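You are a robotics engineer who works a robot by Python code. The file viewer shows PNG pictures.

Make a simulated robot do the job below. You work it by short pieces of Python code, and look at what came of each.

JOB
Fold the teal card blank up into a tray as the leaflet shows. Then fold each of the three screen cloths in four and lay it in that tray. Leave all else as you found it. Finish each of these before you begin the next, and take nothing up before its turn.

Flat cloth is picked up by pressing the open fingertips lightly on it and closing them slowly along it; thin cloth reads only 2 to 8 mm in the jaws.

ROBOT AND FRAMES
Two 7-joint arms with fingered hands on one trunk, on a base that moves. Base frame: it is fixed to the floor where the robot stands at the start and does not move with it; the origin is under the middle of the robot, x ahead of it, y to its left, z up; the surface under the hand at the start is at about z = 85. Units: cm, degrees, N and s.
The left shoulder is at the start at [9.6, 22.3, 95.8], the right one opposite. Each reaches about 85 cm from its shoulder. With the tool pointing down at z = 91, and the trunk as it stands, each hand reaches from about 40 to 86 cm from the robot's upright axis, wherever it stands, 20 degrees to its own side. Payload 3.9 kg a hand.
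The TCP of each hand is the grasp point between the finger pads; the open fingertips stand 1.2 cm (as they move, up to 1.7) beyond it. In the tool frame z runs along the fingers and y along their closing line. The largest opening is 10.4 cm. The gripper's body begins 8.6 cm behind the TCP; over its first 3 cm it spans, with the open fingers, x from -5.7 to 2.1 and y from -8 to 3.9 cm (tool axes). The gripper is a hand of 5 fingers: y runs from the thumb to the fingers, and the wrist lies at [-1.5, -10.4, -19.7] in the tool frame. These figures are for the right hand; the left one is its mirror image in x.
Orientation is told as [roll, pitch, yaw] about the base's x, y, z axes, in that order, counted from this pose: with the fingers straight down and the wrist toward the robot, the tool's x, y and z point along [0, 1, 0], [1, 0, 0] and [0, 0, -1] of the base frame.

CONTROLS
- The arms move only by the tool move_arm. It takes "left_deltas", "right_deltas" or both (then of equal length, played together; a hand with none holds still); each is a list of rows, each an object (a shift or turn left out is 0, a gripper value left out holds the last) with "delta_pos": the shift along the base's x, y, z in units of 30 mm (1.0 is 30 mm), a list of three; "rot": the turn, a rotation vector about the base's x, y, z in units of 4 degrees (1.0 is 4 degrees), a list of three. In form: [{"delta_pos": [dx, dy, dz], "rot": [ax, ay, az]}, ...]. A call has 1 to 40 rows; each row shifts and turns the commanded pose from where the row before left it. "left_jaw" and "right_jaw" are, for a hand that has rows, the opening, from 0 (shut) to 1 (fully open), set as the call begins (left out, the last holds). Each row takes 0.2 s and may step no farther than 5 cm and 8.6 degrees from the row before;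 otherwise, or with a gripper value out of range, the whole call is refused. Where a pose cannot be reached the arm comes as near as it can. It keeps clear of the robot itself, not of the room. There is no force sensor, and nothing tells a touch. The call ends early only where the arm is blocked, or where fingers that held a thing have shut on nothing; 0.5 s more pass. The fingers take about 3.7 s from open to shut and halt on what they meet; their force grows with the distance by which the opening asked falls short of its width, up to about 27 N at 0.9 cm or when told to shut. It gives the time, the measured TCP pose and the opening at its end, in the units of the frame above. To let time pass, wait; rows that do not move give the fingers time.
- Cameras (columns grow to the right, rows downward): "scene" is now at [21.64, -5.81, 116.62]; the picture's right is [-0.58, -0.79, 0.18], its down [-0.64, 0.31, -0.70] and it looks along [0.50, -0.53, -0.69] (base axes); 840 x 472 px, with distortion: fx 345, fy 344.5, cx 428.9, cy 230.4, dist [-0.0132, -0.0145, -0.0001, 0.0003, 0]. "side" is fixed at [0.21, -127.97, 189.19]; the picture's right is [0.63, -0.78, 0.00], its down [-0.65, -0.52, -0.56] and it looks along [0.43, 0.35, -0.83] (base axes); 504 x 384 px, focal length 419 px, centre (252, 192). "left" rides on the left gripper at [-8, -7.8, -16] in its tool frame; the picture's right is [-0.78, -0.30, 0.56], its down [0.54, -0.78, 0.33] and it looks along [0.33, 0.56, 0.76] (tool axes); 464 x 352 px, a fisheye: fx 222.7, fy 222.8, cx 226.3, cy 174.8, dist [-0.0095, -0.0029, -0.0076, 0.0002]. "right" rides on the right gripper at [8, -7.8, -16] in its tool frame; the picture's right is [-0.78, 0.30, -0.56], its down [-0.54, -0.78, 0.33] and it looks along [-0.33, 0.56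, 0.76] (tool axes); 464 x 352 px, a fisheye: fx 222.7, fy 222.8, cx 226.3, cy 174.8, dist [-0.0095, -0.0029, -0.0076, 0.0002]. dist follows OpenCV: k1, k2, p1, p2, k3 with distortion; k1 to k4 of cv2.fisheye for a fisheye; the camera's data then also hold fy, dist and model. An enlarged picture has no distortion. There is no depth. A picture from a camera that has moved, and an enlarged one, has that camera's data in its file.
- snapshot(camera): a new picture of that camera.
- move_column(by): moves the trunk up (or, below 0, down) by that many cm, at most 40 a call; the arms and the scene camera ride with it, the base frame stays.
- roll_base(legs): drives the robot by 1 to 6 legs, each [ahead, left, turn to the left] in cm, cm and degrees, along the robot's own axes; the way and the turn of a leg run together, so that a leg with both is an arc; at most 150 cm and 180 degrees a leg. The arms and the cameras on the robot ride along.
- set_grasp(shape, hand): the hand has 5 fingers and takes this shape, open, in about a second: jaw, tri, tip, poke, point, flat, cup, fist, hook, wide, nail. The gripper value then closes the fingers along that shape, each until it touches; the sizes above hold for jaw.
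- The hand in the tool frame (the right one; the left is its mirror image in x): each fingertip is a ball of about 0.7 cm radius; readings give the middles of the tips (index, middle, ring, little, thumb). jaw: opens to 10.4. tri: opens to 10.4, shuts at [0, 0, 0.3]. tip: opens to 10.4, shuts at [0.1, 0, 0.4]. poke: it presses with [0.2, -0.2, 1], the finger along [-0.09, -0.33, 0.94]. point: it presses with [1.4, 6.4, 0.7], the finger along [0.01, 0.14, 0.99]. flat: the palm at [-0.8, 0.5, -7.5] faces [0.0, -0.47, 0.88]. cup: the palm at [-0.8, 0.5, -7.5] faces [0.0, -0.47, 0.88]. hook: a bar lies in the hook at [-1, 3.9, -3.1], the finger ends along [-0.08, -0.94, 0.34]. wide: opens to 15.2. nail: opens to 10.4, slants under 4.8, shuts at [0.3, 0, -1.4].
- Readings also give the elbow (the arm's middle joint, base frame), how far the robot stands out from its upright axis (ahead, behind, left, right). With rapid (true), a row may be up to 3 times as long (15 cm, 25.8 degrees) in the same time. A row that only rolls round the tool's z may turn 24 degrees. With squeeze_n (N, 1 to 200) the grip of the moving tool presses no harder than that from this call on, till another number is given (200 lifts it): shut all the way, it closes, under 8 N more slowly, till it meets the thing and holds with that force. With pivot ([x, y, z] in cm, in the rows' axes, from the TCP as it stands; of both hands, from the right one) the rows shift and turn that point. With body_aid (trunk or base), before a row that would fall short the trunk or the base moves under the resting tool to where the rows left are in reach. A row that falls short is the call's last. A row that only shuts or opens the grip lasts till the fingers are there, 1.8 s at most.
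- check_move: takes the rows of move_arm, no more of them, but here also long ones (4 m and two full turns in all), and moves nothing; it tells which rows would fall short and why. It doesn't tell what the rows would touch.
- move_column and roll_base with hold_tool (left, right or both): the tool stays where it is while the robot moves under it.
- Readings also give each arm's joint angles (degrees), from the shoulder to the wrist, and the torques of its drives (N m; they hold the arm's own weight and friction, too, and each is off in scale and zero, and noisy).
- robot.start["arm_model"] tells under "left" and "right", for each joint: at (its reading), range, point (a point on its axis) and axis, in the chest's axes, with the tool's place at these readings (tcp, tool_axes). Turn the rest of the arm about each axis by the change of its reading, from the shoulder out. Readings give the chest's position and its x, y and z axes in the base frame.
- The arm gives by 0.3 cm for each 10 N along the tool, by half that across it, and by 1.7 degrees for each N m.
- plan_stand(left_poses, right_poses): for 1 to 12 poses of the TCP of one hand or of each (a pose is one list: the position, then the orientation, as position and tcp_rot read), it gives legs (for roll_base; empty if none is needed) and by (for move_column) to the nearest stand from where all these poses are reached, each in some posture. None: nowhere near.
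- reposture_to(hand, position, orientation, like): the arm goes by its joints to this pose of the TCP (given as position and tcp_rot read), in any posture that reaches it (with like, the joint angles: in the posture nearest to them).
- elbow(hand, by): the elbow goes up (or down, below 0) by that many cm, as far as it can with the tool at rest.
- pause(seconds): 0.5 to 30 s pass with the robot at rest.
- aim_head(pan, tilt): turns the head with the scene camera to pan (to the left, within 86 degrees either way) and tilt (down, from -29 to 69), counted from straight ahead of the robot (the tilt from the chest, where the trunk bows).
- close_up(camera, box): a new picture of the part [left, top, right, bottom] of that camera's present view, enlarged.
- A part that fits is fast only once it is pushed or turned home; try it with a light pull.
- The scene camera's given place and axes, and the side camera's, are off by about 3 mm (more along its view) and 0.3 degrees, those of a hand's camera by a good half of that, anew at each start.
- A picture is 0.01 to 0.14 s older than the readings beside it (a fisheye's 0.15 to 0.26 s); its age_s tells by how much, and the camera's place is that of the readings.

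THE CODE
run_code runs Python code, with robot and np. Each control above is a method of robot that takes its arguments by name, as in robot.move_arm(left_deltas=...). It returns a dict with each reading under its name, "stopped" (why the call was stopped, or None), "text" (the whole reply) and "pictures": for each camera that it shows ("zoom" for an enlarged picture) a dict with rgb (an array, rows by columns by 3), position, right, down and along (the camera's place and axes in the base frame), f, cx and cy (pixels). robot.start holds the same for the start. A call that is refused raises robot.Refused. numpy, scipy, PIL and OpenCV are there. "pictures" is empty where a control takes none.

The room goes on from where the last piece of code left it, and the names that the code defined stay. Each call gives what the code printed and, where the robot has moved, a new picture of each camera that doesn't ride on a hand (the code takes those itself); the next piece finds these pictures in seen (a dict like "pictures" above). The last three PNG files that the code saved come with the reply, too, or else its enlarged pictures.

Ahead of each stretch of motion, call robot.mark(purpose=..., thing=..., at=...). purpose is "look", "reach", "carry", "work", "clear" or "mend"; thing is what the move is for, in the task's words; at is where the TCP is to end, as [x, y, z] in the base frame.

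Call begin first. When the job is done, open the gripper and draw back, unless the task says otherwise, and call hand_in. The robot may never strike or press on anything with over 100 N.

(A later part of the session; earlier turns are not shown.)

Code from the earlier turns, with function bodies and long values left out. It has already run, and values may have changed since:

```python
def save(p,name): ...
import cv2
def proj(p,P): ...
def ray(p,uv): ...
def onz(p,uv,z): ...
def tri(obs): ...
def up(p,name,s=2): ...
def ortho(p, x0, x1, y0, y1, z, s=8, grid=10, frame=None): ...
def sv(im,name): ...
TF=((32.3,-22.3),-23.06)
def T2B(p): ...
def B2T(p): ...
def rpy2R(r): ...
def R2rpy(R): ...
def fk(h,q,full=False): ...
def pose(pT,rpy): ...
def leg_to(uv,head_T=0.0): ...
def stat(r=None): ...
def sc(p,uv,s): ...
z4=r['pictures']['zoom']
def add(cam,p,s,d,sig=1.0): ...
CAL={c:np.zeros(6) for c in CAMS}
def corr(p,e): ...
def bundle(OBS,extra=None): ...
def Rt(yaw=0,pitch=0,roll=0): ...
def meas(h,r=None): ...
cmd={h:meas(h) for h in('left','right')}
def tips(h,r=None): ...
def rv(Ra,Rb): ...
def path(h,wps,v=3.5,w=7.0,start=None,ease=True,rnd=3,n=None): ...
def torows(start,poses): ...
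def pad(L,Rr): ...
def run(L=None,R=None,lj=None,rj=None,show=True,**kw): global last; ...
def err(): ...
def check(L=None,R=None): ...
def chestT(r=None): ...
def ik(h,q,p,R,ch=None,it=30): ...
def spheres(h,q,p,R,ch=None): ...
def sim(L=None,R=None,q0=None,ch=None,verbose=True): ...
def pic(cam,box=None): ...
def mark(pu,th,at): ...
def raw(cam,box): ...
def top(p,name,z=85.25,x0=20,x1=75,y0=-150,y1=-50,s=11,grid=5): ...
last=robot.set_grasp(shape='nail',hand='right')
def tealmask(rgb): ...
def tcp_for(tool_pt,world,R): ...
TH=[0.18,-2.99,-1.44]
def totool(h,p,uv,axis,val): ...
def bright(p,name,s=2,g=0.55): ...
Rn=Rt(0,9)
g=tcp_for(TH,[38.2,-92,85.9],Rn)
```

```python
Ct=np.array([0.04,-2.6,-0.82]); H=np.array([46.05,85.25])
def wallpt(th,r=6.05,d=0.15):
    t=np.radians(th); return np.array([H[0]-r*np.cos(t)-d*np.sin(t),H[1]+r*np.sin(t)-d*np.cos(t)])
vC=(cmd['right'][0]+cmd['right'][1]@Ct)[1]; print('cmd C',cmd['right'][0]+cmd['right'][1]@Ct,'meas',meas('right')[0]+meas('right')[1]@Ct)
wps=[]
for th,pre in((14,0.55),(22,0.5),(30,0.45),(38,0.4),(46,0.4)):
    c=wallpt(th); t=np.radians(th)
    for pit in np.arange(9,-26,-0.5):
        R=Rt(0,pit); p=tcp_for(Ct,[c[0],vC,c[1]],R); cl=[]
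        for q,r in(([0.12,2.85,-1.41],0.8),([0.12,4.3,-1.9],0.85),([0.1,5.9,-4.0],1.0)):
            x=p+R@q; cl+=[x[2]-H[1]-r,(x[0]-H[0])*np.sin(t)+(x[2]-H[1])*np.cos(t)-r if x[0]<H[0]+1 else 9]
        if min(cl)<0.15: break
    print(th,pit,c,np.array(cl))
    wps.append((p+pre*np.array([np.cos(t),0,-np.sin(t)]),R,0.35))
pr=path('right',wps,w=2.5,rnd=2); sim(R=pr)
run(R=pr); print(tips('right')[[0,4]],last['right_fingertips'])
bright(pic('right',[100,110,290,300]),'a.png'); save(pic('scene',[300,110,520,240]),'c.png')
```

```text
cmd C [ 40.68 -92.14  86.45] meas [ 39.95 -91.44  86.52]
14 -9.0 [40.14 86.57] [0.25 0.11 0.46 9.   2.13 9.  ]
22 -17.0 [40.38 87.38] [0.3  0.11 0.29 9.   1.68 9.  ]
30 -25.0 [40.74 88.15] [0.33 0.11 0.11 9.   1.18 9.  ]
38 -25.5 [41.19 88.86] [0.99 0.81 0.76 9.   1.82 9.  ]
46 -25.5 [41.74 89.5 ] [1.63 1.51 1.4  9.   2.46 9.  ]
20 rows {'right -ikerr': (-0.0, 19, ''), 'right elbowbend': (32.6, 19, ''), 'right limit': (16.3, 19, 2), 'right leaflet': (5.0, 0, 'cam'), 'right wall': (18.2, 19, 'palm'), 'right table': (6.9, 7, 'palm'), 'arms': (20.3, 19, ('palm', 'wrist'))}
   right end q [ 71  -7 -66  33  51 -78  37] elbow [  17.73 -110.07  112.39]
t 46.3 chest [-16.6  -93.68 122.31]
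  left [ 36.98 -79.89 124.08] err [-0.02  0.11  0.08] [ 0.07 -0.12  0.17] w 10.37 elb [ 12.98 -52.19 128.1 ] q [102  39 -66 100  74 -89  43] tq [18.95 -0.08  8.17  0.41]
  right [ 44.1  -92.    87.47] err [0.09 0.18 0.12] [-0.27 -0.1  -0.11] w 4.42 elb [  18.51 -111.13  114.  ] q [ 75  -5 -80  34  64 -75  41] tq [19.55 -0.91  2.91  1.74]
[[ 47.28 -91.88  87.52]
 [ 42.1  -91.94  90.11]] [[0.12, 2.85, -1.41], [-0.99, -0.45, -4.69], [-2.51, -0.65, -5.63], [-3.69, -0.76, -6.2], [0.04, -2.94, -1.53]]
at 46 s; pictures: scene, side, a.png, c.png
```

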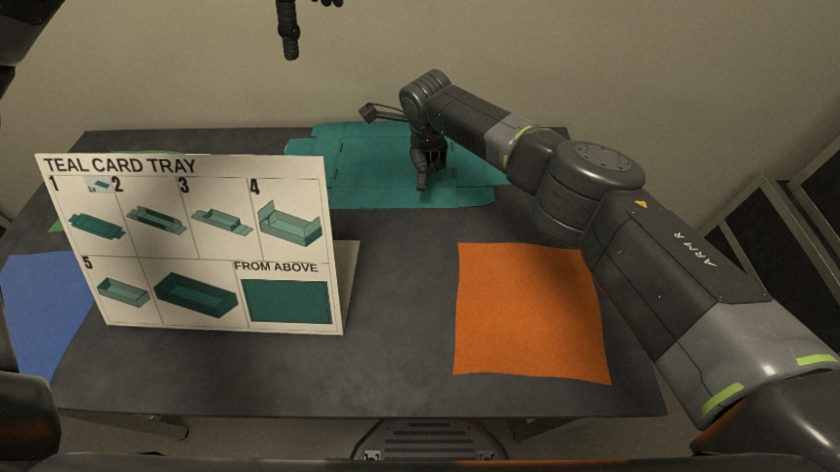

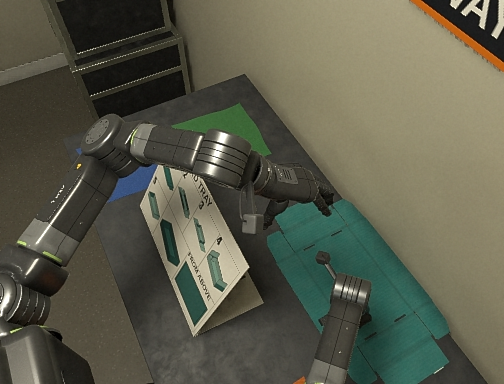

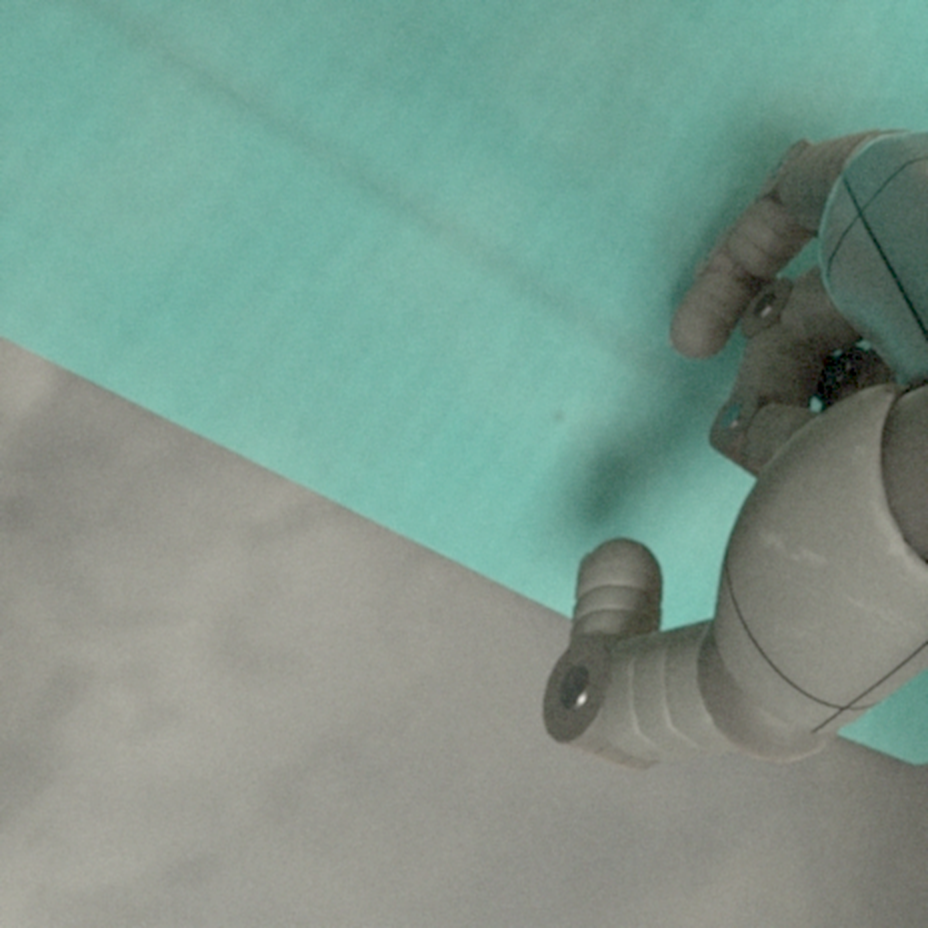

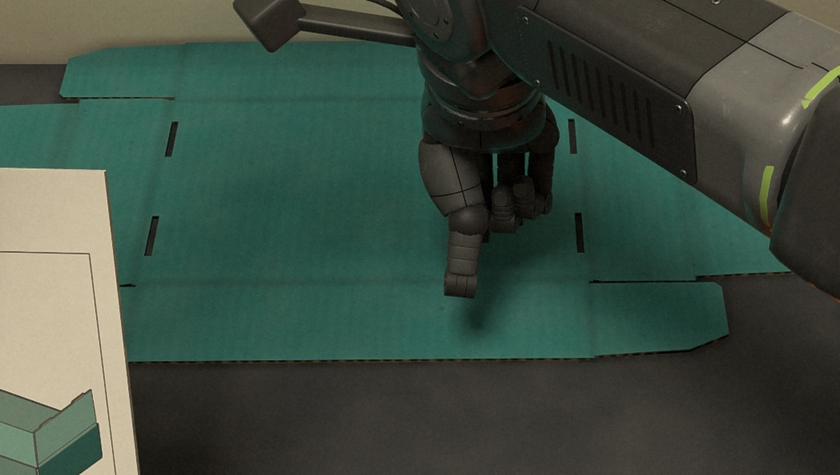

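```python
pa=pic('scene',[420,170,510,225]); bright(pa,'a.png',1.4,0.8)
pb=pic('side',[255,215,345,290]); bright(pb,'b.png',2,0.8)
pc=pic('left',[280,150,370,260]); bright(pc,'c.png',2.2,0.8)
```

```text
at 46 s; pictures: a.png, b.png, c.png
```

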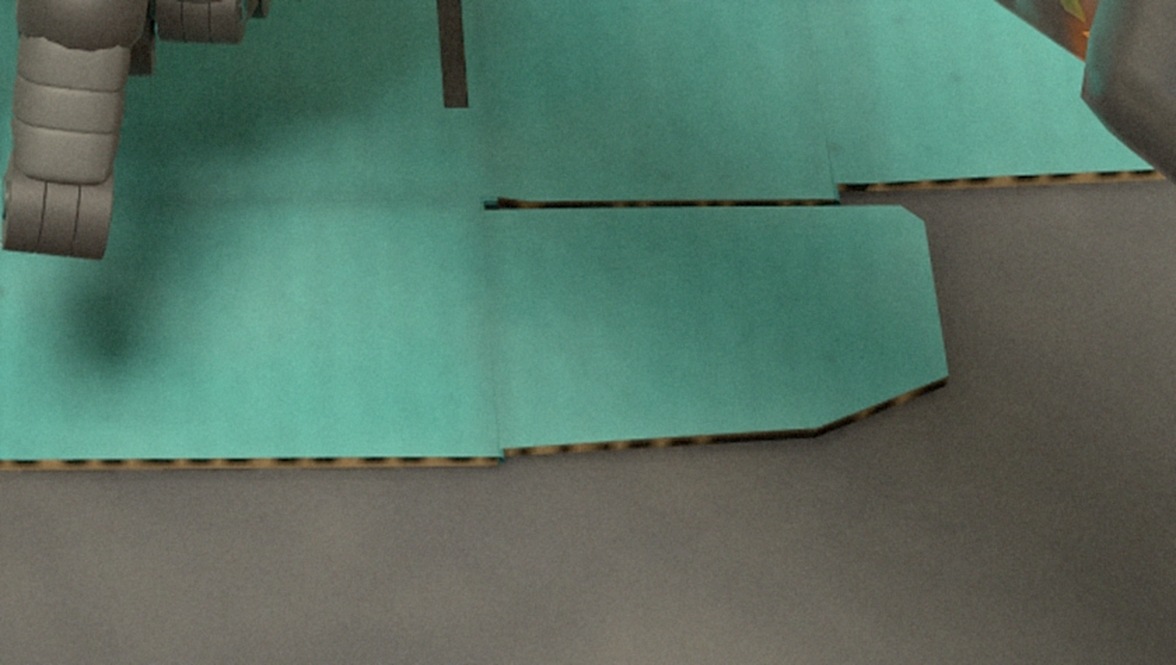

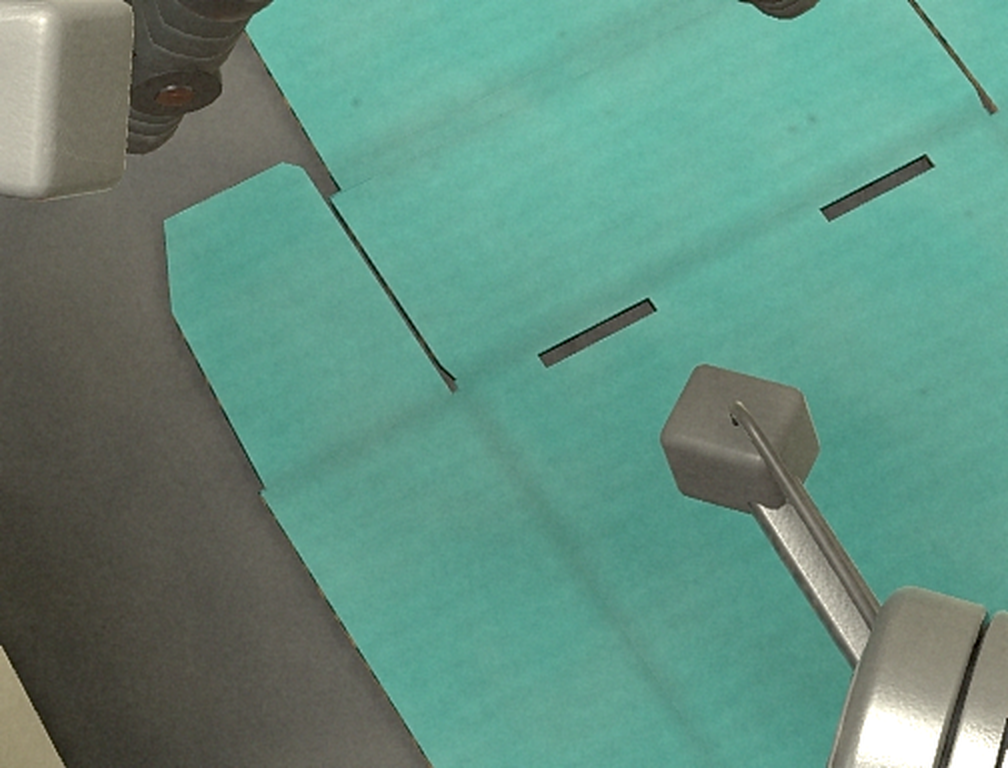

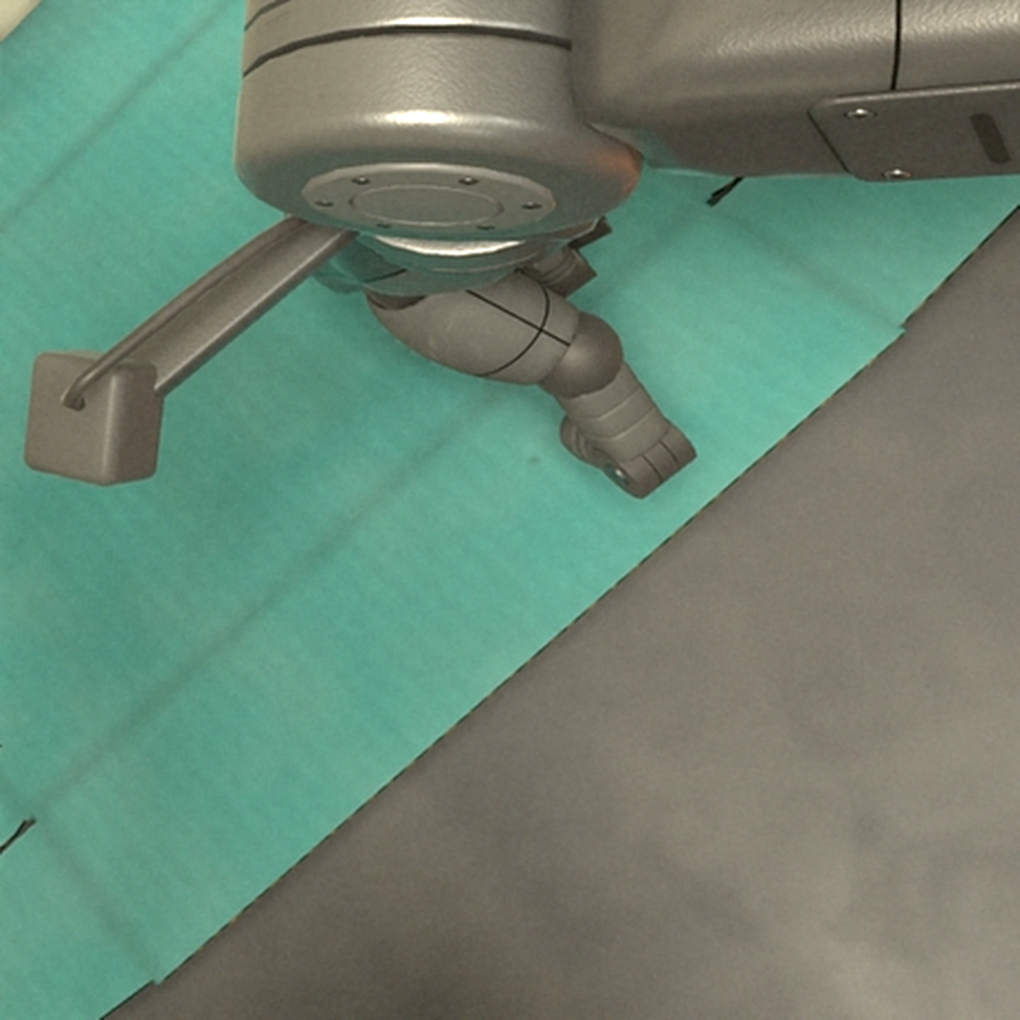

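```python
def P3(p,uv,s=1,z=85.25): return B2T(onz(*sc(p,uv,s),z)[0])
j=P3(pa,(484,205),1.4); e=P3(pa,(499,456),1.4); print(j,e,np.linalg.norm(j-e))
pz=corr(z4,CAL['scene']); j=P3(pz,(235,515),1.5); e=P3(pz,(241,656),1.5); print(j,e,np.linalg.norm(j-e))
j=P3(pb,(456,390),2); e=P3(pb,(260,493),2); print(j,e,np.linalg.norm(j-e))
j=P3(pc,(709,205),2.2); e=P3(pc,(904,330),2.2); print(j,e,np.linalg.norm(j-e))
j=P3(pc,(33,820),2.2); e=P3(pc,(162,982),2.2); print(j,e,np.linalg.norm(j-e))
```

```text
[ 46.21 -99.76  85.25] [ 40.15 -99.76  85.25] 6.059115400124314
[ 44.95 -99.01  85.25] [ 38.94 -98.98  85.25] 6.013514781205803
[ 45.9  -71.62  85.25] [ 39.78 -71.73  85.25] 6.116618902059236
[ 46.33 -99.67  85.25] [ 40.29 -99.73  85.25] 6.046031740060685
[ 46.06 -71.51  85.25] [ 39.95 -71.79  85.25] 6.119272494083422
at 46 s; pictures: none, as the robot has not moved
```

```python
mark('mend','teal card blank',[42,-95,84.3])
Rf=Rt(15,0)
run(R=path('right',[([42,-95,88.5],Rf)],v=2,w=7),show=False)
last=robot.set_grasp(shape='flat',hand='right'); print(last['right_fingertips'],last['right_width']); print(tips('right')); err()
bright(pic('right'),'a.png',2,0.8); bright(pic('left',[250,130,380,260]),'b.png',2,0.8)
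```

```text
[[0.99, 9.17, -1.94], [-1.14, 9.88, -1.29], [-3.31, 9.3, -1.99], [-5.64, 6.75, -2.85], [4.92, 5.12, -4.58]] 9.61
[[ 50.68 -91.53  90.55]
 [ 51.91 -93.41  89.9 ]
 [ 51.91 -95.65  90.6 ]
 [ 50.05 -98.56  91.47]
 [ 45.76 -88.77  93.2 ]]
t 49.1 chest [-16.63 -93.75 122.31]
  left [ 36.99 -79.94 124.07] err [-0.01  0.06  0.07] [ 0.07 -0.12  0.17] w 10.37 elb [ 12.98 -52.19 128.1 ] q [102  39 -66 100  74 -89  43] tq [18.9   0.03  8.55 -0.01]
  right [ 42.07 -94.84  88.63] err [0.07 0.16 0.13] [-0.03  0.1  -0.14] w 9.61 elb [  16.94 -125.06  111.7 ] q [ 71  19 -86  82  41 -62  57] tq [17.63  0.21  6.22  2.18]
at 49 s; pictures: scene, side, a.png, b.png
```

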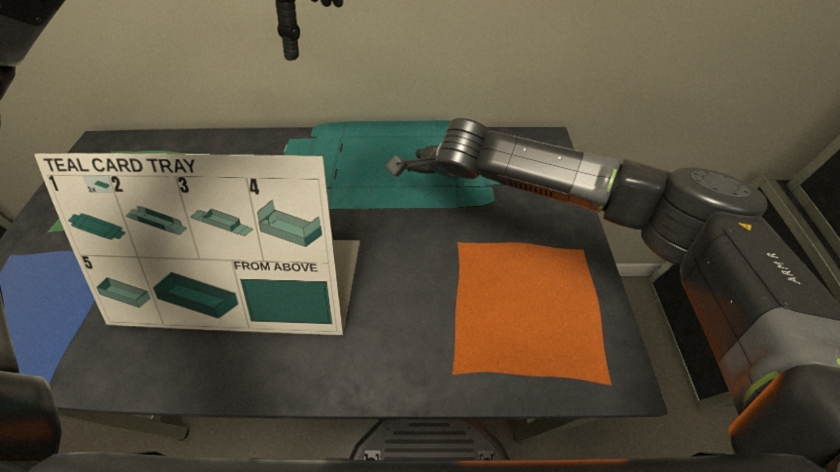

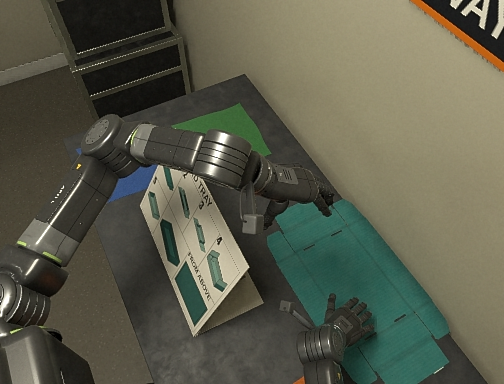

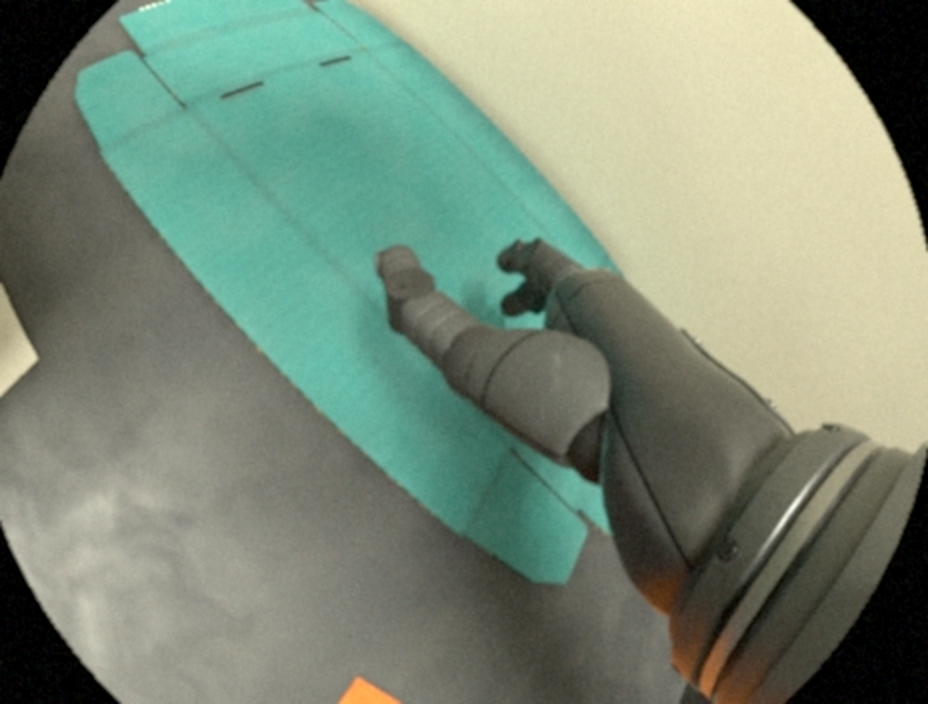

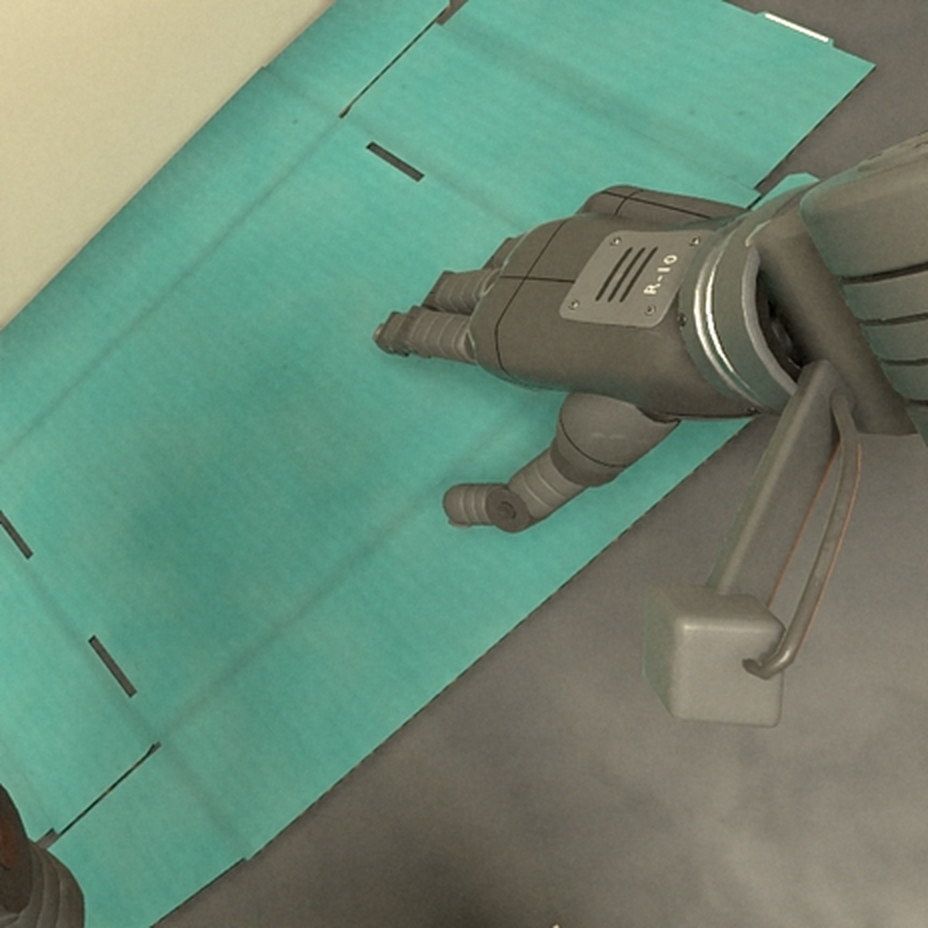

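```python
Rf=Rt(15,8)
MID=[-1.14,9.88,-1.29]
g=tcp_for(MID,[54.5,-88.5,85.95],Rf); print(g)
pr=path('right',[(g+[0,0,1.5],Rf,2),(g+[0,0,-0.2],Rf,0.6)],rnd=2); sim(R=pr)
mark('reach','teal card blank',g)
run(R=pr,rj=1.0,squeeze_n=200); print(tips('right'),last['right_fingertips'])
```

```text
[ 44.93 -89.88  83.3 ]
8 rows {'right -ikerr': (-0.0, 7, ''), 'right elbowbend': (68.6, 7, ''), 'right limit': (32.9, 7, 2), 'right leaflet': (4.3, 6, 'cam'), 'right wall': (21.7, 7, 'palm'), 'right table': (4.8, 7, 'palm'), 'arms': (24.3, 0, ('palm', 'wrist'))}
   right end q [ 65  10 -88  69  26 -51  64] elbow [  16.6  -119.49  108.03]
t 51.3 chest [-16.63 -93.72 122.26]
  left [ 36.97 -79.9  124.08] err [-0.03  0.1   0.08] [ 0.07 -0.12  0.17] w 10.37 elb [ 12.98 -52.19 128.1 ] q [102  39 -66 100  74 -89  43] tq [18.72  0.48  8.73  0.66]
  right [ 44.94 -89.69  83.3 ] err [0.02 0.19 0.2 ] [-0.1  -0.03 -0.15] w 9.61 elb [  16.65 -119.53  108.2 ] q [ 65  10 -88  69  26 -52  64] tq [16.98 -0.97  5.5   2.1 ]
[[ 53.52 -86.23  87.09]
 [ 55.11 -88.13  86.66]
 [ 54.75 -90.47  87.07]
 [ 53.18 -93.16  88.2 ]
 [ 48.67 -84.49  88.71]] [[1.14, 9.62, -2.48], [-1.1, 10.59, -1.9], [-3.27, 9.71, -2.44], [-5.47, 7.69, -3.86], [4.07, 5.64, -4.68]]
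at 51 s; pictures: scene, side
```

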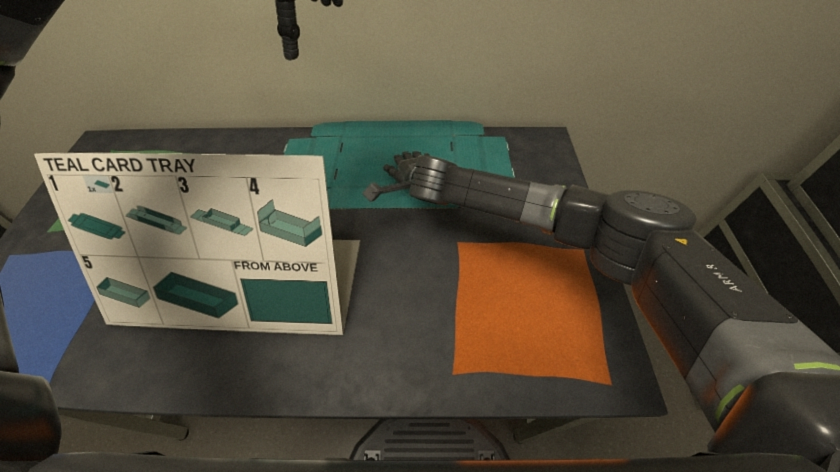

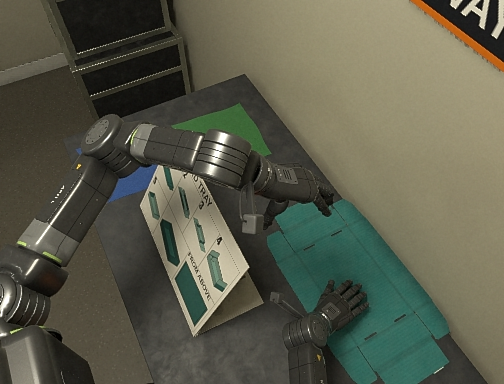

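```python
g=cmd['right'][0]+[0,0,-1.3]
run(R=path('right',[(g,Rf,0.5)],rnd=1)); print(tips('right')[:,2],last['right_fingertips'])
mark('carry','teal card blank',g+[-6.5,-32.7,0])
run(R=path('right',[(g+[-2,-8,0],Rf,1.3)],rnd=2)); print(tips('right'),last['right_fingertips'])
top(pic('side'),'b.png')
```

```text
t 52.4 chest [-16.69 -93.73 122.26]
  left [ 36.95 -79.9  124.09] err [-0.05  0.1   0.09] [ 0.07 -0.12  0.17] w 10.37 elb [ 12.98 -52.19 128.1 ] q [102  39 -66 100  74 -89  43] tq [18.08 -0.18  9.04  0.14]
  right [ 45.   -89.7   82.06] err [0.07 0.18 0.26] [ 0.01 -0.41 -0.15] w 9.61 elb [  16.27 -119.15  107.5 ] q [ 64   9 -88  67  25 -50  65] tq [15.62 -1.21  4.65  1.94]
[85.92 85.7  85.9  87.01 87.51] [[1.14, 9.62, -2.48], [-1.09, 10.81, -2.08], [-3.27, 9.71, -2.44], [-5.47, 7.69, -3.86], [4.07, 5.64, -4.68]]
t 54.6 chest [-16.7  -93.76 122.3 ]
  left [ 36.97 -79.94 124.08] err [-0.03  0.06  0.08] [ 0.07 -0.12  0.17] w 10.37 elb [ 12.98 -52.19 128.1 ] q [102  39 -66 100  74 -89  43] tq [19.21 -0.49  8.61  0.04]
  right [ 43.03 -97.74  82.16] err [0.11 0.14 0.36] [-0.04 -0.63  0.03] w 9.61 elb [  14.39 -127.23  107.8 ] q [ 62  23 -88  81  24 -50  65] tq [14.61  0.9   4.51  1.51]
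[[  51.56  -94.26   86.05]
 [  53.16  -96.19   85.7 ]
 [  52.8   -98.49   86.04]
 [  51.23 -101.19   87.15]
 [  46.68  -92.53   87.62]] [[1.14, 9.62, -2.48], [-1.14, 10.6, -1.97], [-3.27, 9.71, -2.44], [-5.47, 7.69, -3.86], [4.07, 5.64, -4.68]]
at 55 s; pictures: scene, side, b.png
```

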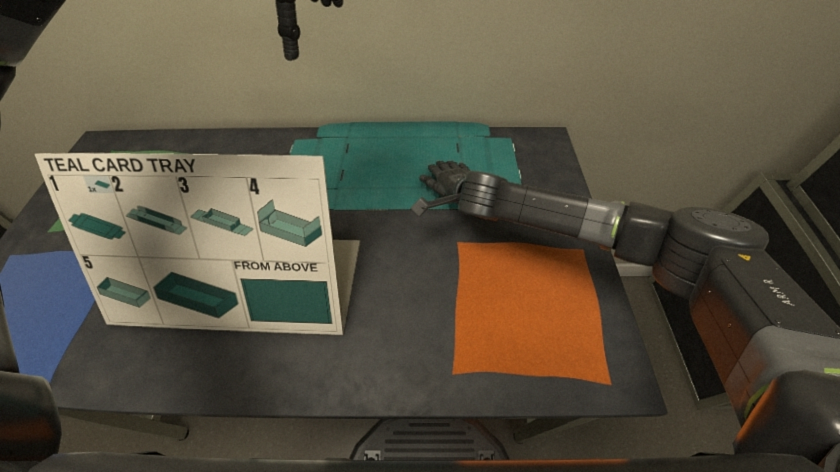

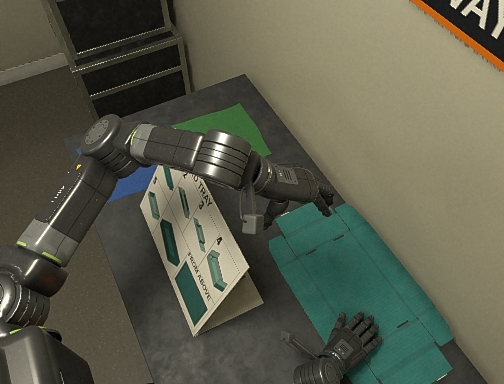

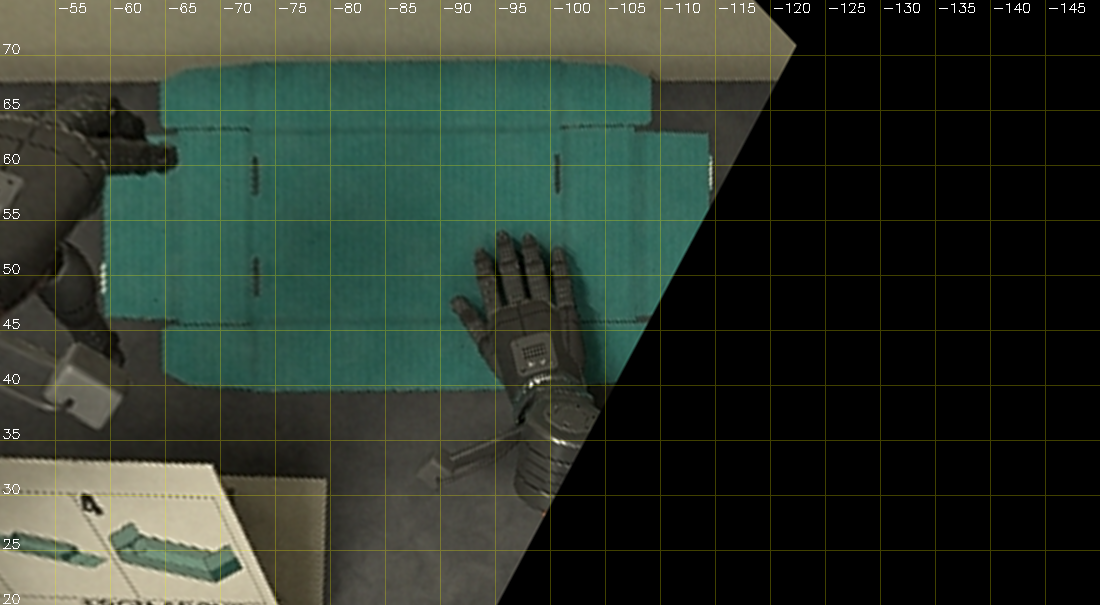

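```python
def slots(p=None,c=(54.7,-87),z=85.25):
    "dark slots in the top view -> centres"
    p=p or pic('side',[255,188,460,384]); s=20
    im=ortho(p,c[0]-9,c[0]+9,c[1]-18,c[1]+18,z,s=s,frame=TF,grid=0); m=(cv2.GaussianBlur(tealmask(im),(0,0),1.2)<0.22).astype(np.uint8)
    n,lab,st,ce=cv2.connectedComponentsWithStats(m); out=[]
    for i in range(1,n):
        if 2.5*s<st[i,3]<4.5*s and st[i,2]<1.3*s: out.append((c[0]+9-ce[i][1]/s,c[1]+18-ce[i][0]/s))
    return np.array(out)
s0=slots(); print(s0)
g=cmd['right'][0]
run(R=path('right',[(g+[-1,-2.8,0],Rf,0.15)],rnd=1)); print(tips('right')[:,2])
s1=slots(); print(s1)
```

```text
[[  59.16 -100.76]
 [  59.06  -73.3 ]
 [  49.8   -73.37]]
t 59.0 chest [-16.72 -93.76 122.31]
  left [ 36.95 -79.95 124.09] err [-0.05  0.05  0.09] [ 0.07 -0.12  0.17] w 10.37 elb [ 12.98 -52.19 128.1 ] q [102  39 -66 100  74 -89  43] tq [18.97 -0.27  8.59  0.26]
  right [  42.05 -100.44   82.17] err [0.13 0.24 0.37] [ 0.02 -0.82  0.23] w 9.61 elb [  13.42 -129.82  108.3 ] q [ 62  28 -89  86  23 -49  66] tq [13.12  2.32  4.3   1.2 ]
[86.09 85.74 86.08 87.18 87.64]
[[  58.77  -74.07]
 [  58.81 -101.51]
 [  49.63  -74.08]]
at 59 s; pictures: scene, side, 105_zoom.png, 107_zoom.png
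```

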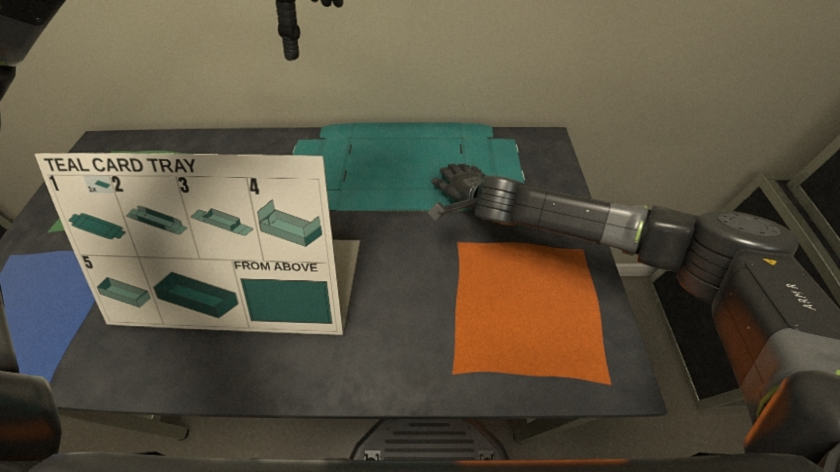

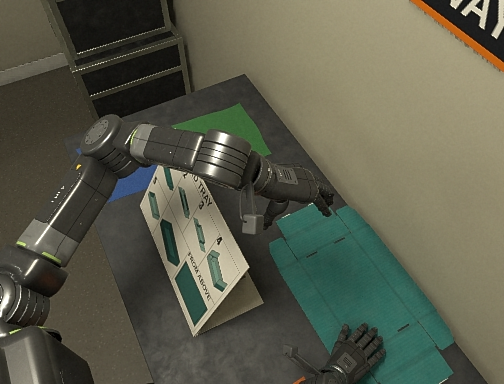

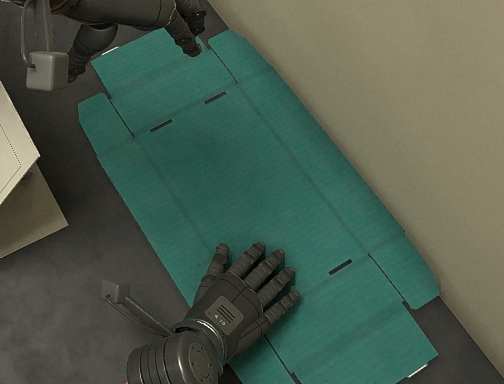

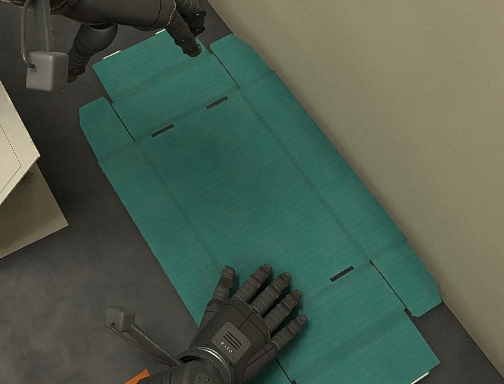

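```python
print(tips('right')[1])
g=cmd['right'][0]
run(R=path('right',[(g+[-3.6,-2.6,0],Rf,0.8),(g+[-5.2,-8.6,0],Rf,0.6)],rnd=2)); print(tips('right'))
p=pic('side',[255,188,460,384]); top(p,'a.png'); print(slots(p,c=(53,-92))); top(pic('scene',[270,110,600,270]),'b.png')
```

```text
[ 52.13 -98.88  85.74]
t 63.0 chest [-16.73 -93.81 122.33]
  left [ 36.97 -79.99 124.09] err [-0.03  0.01  0.09] [ 0.07 -0.12  0.17] w 10.37 elb [ 12.98 -52.19 128.1 ] q [102  39 -66 100  74 -89  43] tq [19.42 -0.17  8.75  0.09]
  right [  36.84 -109.13   82.17] err [0.11 0.15 0.37] [-0.01 -0.73  0.13] w 9.61 elb [   8.18 -137.92  109.5 ] q [ 59  45 -89 101  20 -47  68] tq [11.25  4.03  4.37  1.36]
[[  45.36 -105.63   86.07]
 [  46.92 -107.46   85.78]
 [  46.6  -109.87   86.06]
 [  45.04 -112.56   87.17]
 [  40.54 -103.96   87.6 ]]
[[  56.03  -81.13]
 [  54.65 -108.55]
 [  46.81  -80.71]]
at 63 s; pictures: scene, side, a.png, b.png
```

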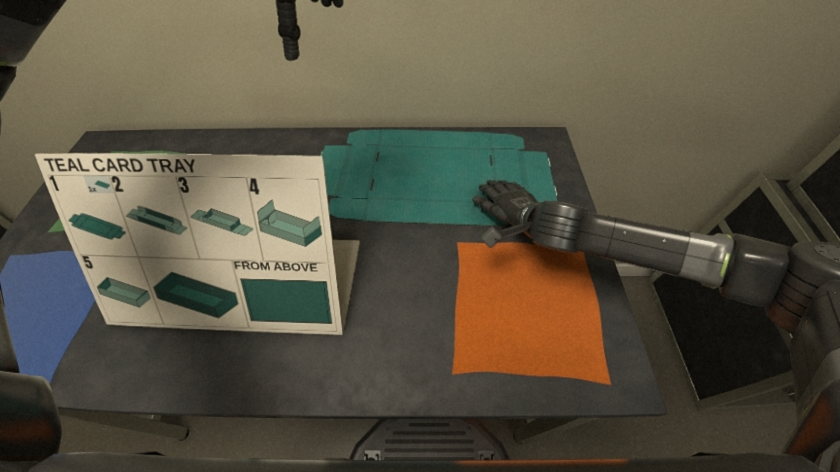

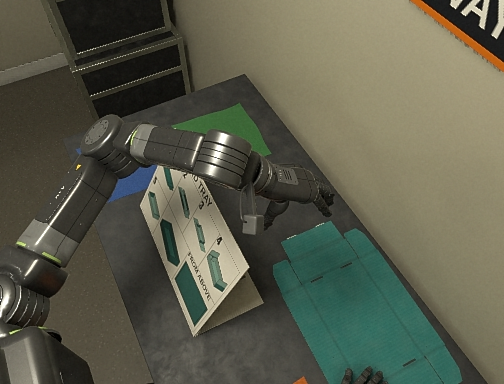

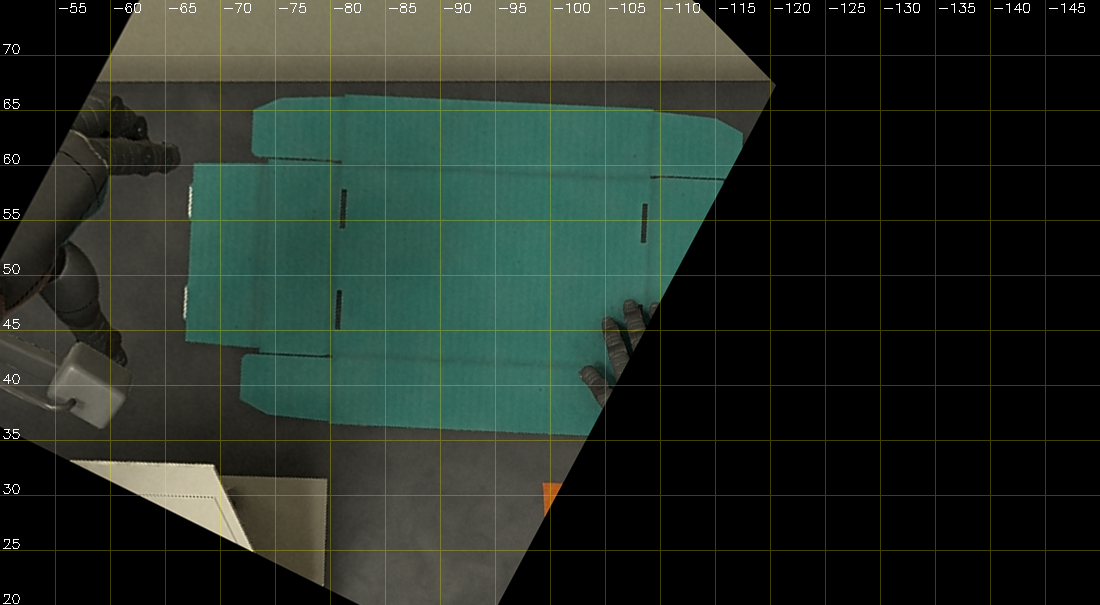

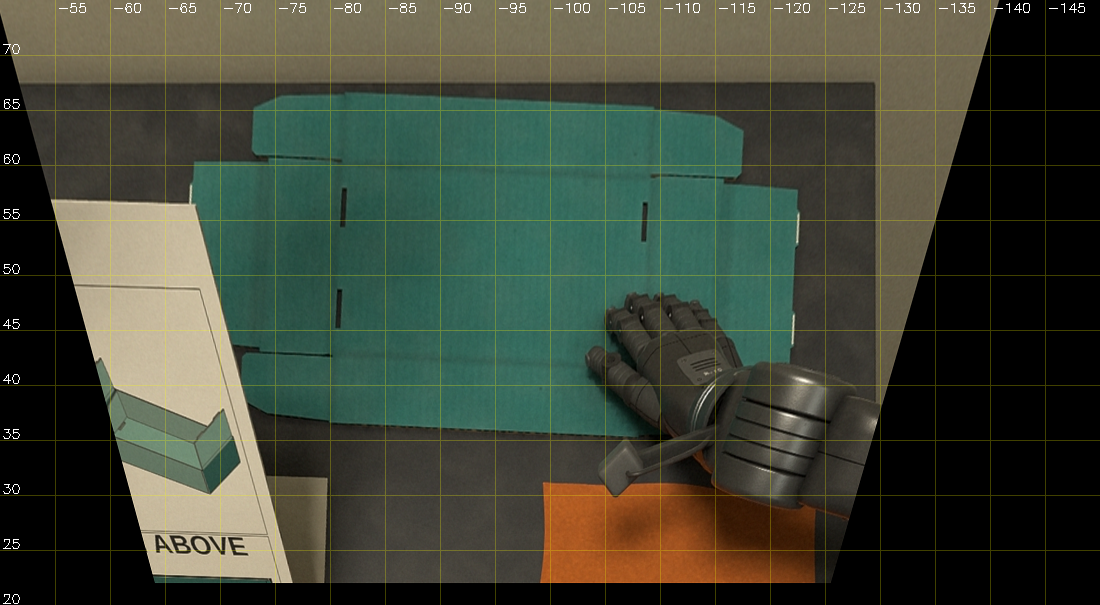

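```python
g=cmd['right'][0]
pr=path('right',[(g+[0.3,-16.5,0],Rf,0.9)],rnd=2); sim(R=pr)
run(R=pr); print(tips('right'))
top(pic('scene',[300,110,660,290]),'b.png')
```

```text
20 rows {'right -ikerr': (-0.0, 19, ''), 'right elbowbend': (93.3, 19, ''), 'right limit': (43.9, 2, 4), 'right leaflet': (21.9, 0, 'cam'), 'right wall': (29.6, 19, 'palm'), 'right table': (3.5, 0, 'palm'), 'arms': (33.6, 0, ('upper', 'upper'))}
   right end q [ 65  63 -97  93  36 -23  51] elbow [   2.15 -144.12  114.87]
t 67.4 chest [-16.76 -93.88 122.19]
  left [ 36.95 -80.05 124.1 ] err [-0.05 -0.05  0.1 ] [ 0.07 -0.12  0.17] w 10.37 elb [ 12.98 -52.19 128.  ] q [102  39 -66 100  74 -89  43] tq [19.13 -0.19  8.14  0.36]
  right [  37.07 -125.79   82.18] err [ 0.05 -0.01  0.38] [ 0.11 -0.8   0.25] w 9.61 elb [   1.76 -144.56  114.6 ] q [ 64  64 -94  95  35 -23  51] tq [9.89 5.4  4.08 0.11]
[[  45.58 -122.28   86.1 ]
 [  47.17 -124.07   85.71]
 [  46.83 -126.51   86.08]
 [  45.27 -129.22   87.18]
 [  40.76 -120.62   87.63]]
at 67 s; pictures: scene, side, b.png
```

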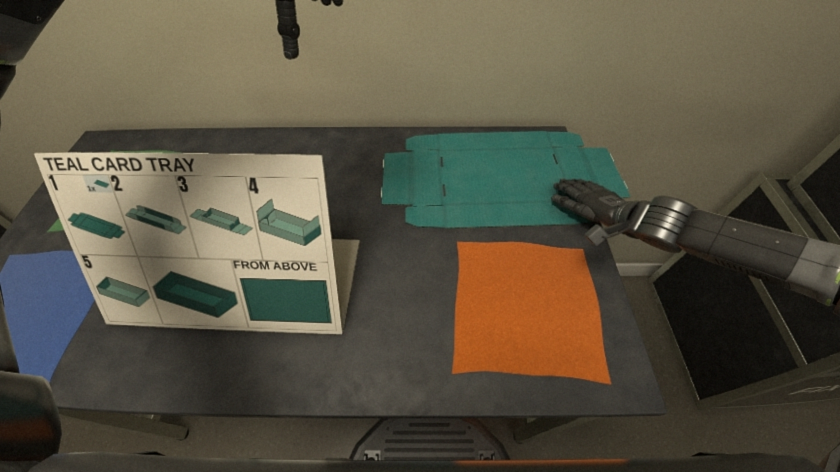

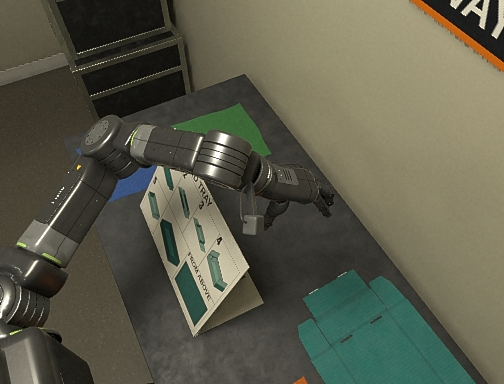

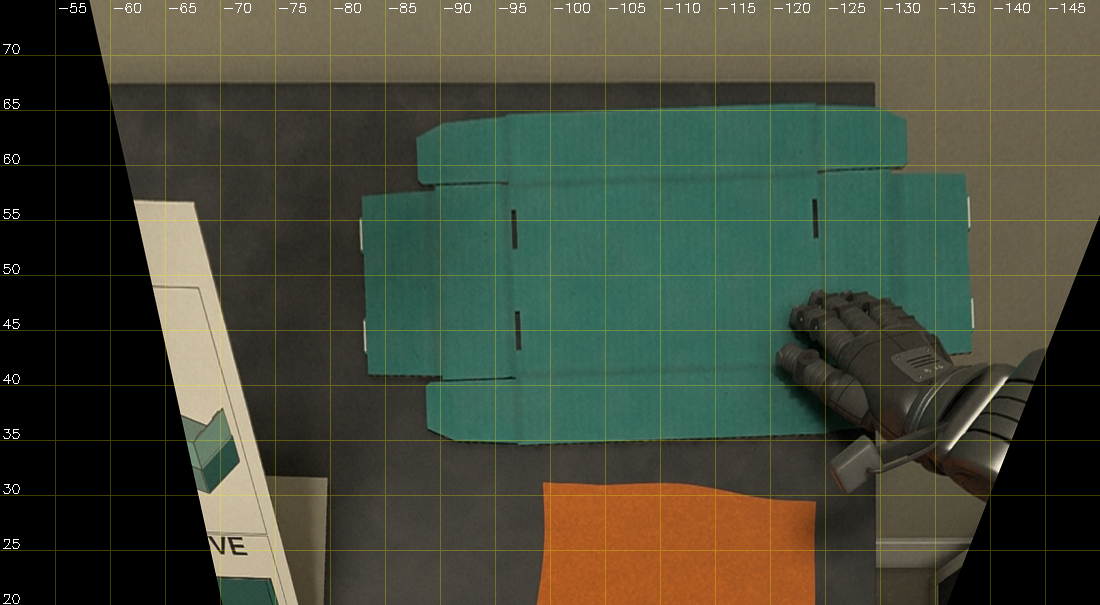

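```python
g=cmd['right'][0]
pr=path('right',[(g+[-1.2,-5.5,0],Rf,0.6)],rnd=2)
RL=Rt(-38,18)
plf=path('left',[([42,-98,115],Rt(-30,12)),([47,-106,97],RL),([50,-108,90],RL,2)],v=3)
sim(plf,pr); check(plf,pr)
for pit,yaw,P in ((18,-38,[50,-108,86.3]),(22,-40,[50,-109,86.3]),(12,-30,[50,-106,86.3])):
    pp=path('left',[([42,-98,115],Rt(-30,12)),([47,-106,97],Rt(yaw,pit)),(P,Rt(yaw,pit),2)],v=3); sim(pp)
```

```text
20 rows {'left -ikerr': (-0.0, 19, ''), 'left elbowbend': (46.0, 19, ''), 'left limit': (19.4, 19, 2), 'left leaflet': (-2.2, 16, 'fore'), 'left wall': (16.5, 19, 'palm'), 'left table': (11.4, 19, 'palm'), 'right -ikerr': (-0.0, 19, ''), 'right elbowbend': (90.5, 19, ''), 'right limit': (44.4, 10, 3), 'right leaflet': (38.1, 0, 'cam'), 'right wall': (29.6, 0, 'palm'), 'right table': (3.5, 0, 'palm'), 'arms': (17.5, 19, ('cam', 'cam'))}
   left end q [ 70  -4 -84  46  49 -28  26] elbow [ 17.71 -75.36 110.98]
   right end q [  69   68 -103   90   47  -15   40] elbow [   0.1  -145.58  116.56]
every row is in reach
left fingertips at the last pose, as now bent (base frame): [[38.2, -146.3, 91.6], [39.7, -145.6, 91.6], [41.2, -144.8, 92.0], [42.1, -143.3, 93.7], [33.3, -136.3, 88.1]]
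right fingertips at the last pose, as now bent (base frame): [[23.1, -157.2, 85.8], [23.8, -159.5, 85.3], [22.6, -161.7, 85.7], [20.1, -163.5, 86.8], [19.4, -153.8, 87.4]]
22 rows {'left -ikerr': (-0.0, 21, ''), 'left elbowbend': (39.2, 21, ''), 'left limit': (16.7, 21, 2), 'left leaflet': (-2.3, 17, 'fore'), 'left wall': (16.5, 21, 'palm'), 'left table': (7.7, 21, 'palm'), 'arms': (11.6, 21, ('cam', 'cam'))}
   left end q [ 68  -6 -86  39  51 -23  23] elbow [ 16.91 -76.88 109.54]
22 rows {'left -ikerr': (-0.0, 21, ''), 'left elbowbend': (38.9, 21, ''), 'left limit': (16.7, 21, 2), 'left leaflet': (-3.0, 17, 'fore'), 'left wall': (16.8, 21, 'palm'), 'left table': (7.2, 21, 'palm'), 'arms': (11.2, 21, ('cam', 'cam'))}
   left end q [ 67  -6 -88  39  50 -17  24] elbow [ 16.75 -76.89 109.19]
22 rows {'left -ikerr': (-0.0, 21, ''), 'left elbowbend': (40.5, 21, ''), 'left limit': (16.6, 21, 2), 'left leaflet': (-1.2, 17, 'fore'), 'left wall': (16.3, 21, 'palm'), 'left table': (8.0, 21, 'palm'), 'arms': (11.8, 21, ('cam', 'cam'))}
   left end q [ 69  -6 -86  40  45 -33  34] elbow [ 17.21 -76.93 110.29]
at 67 s; pictures: scene, side
```

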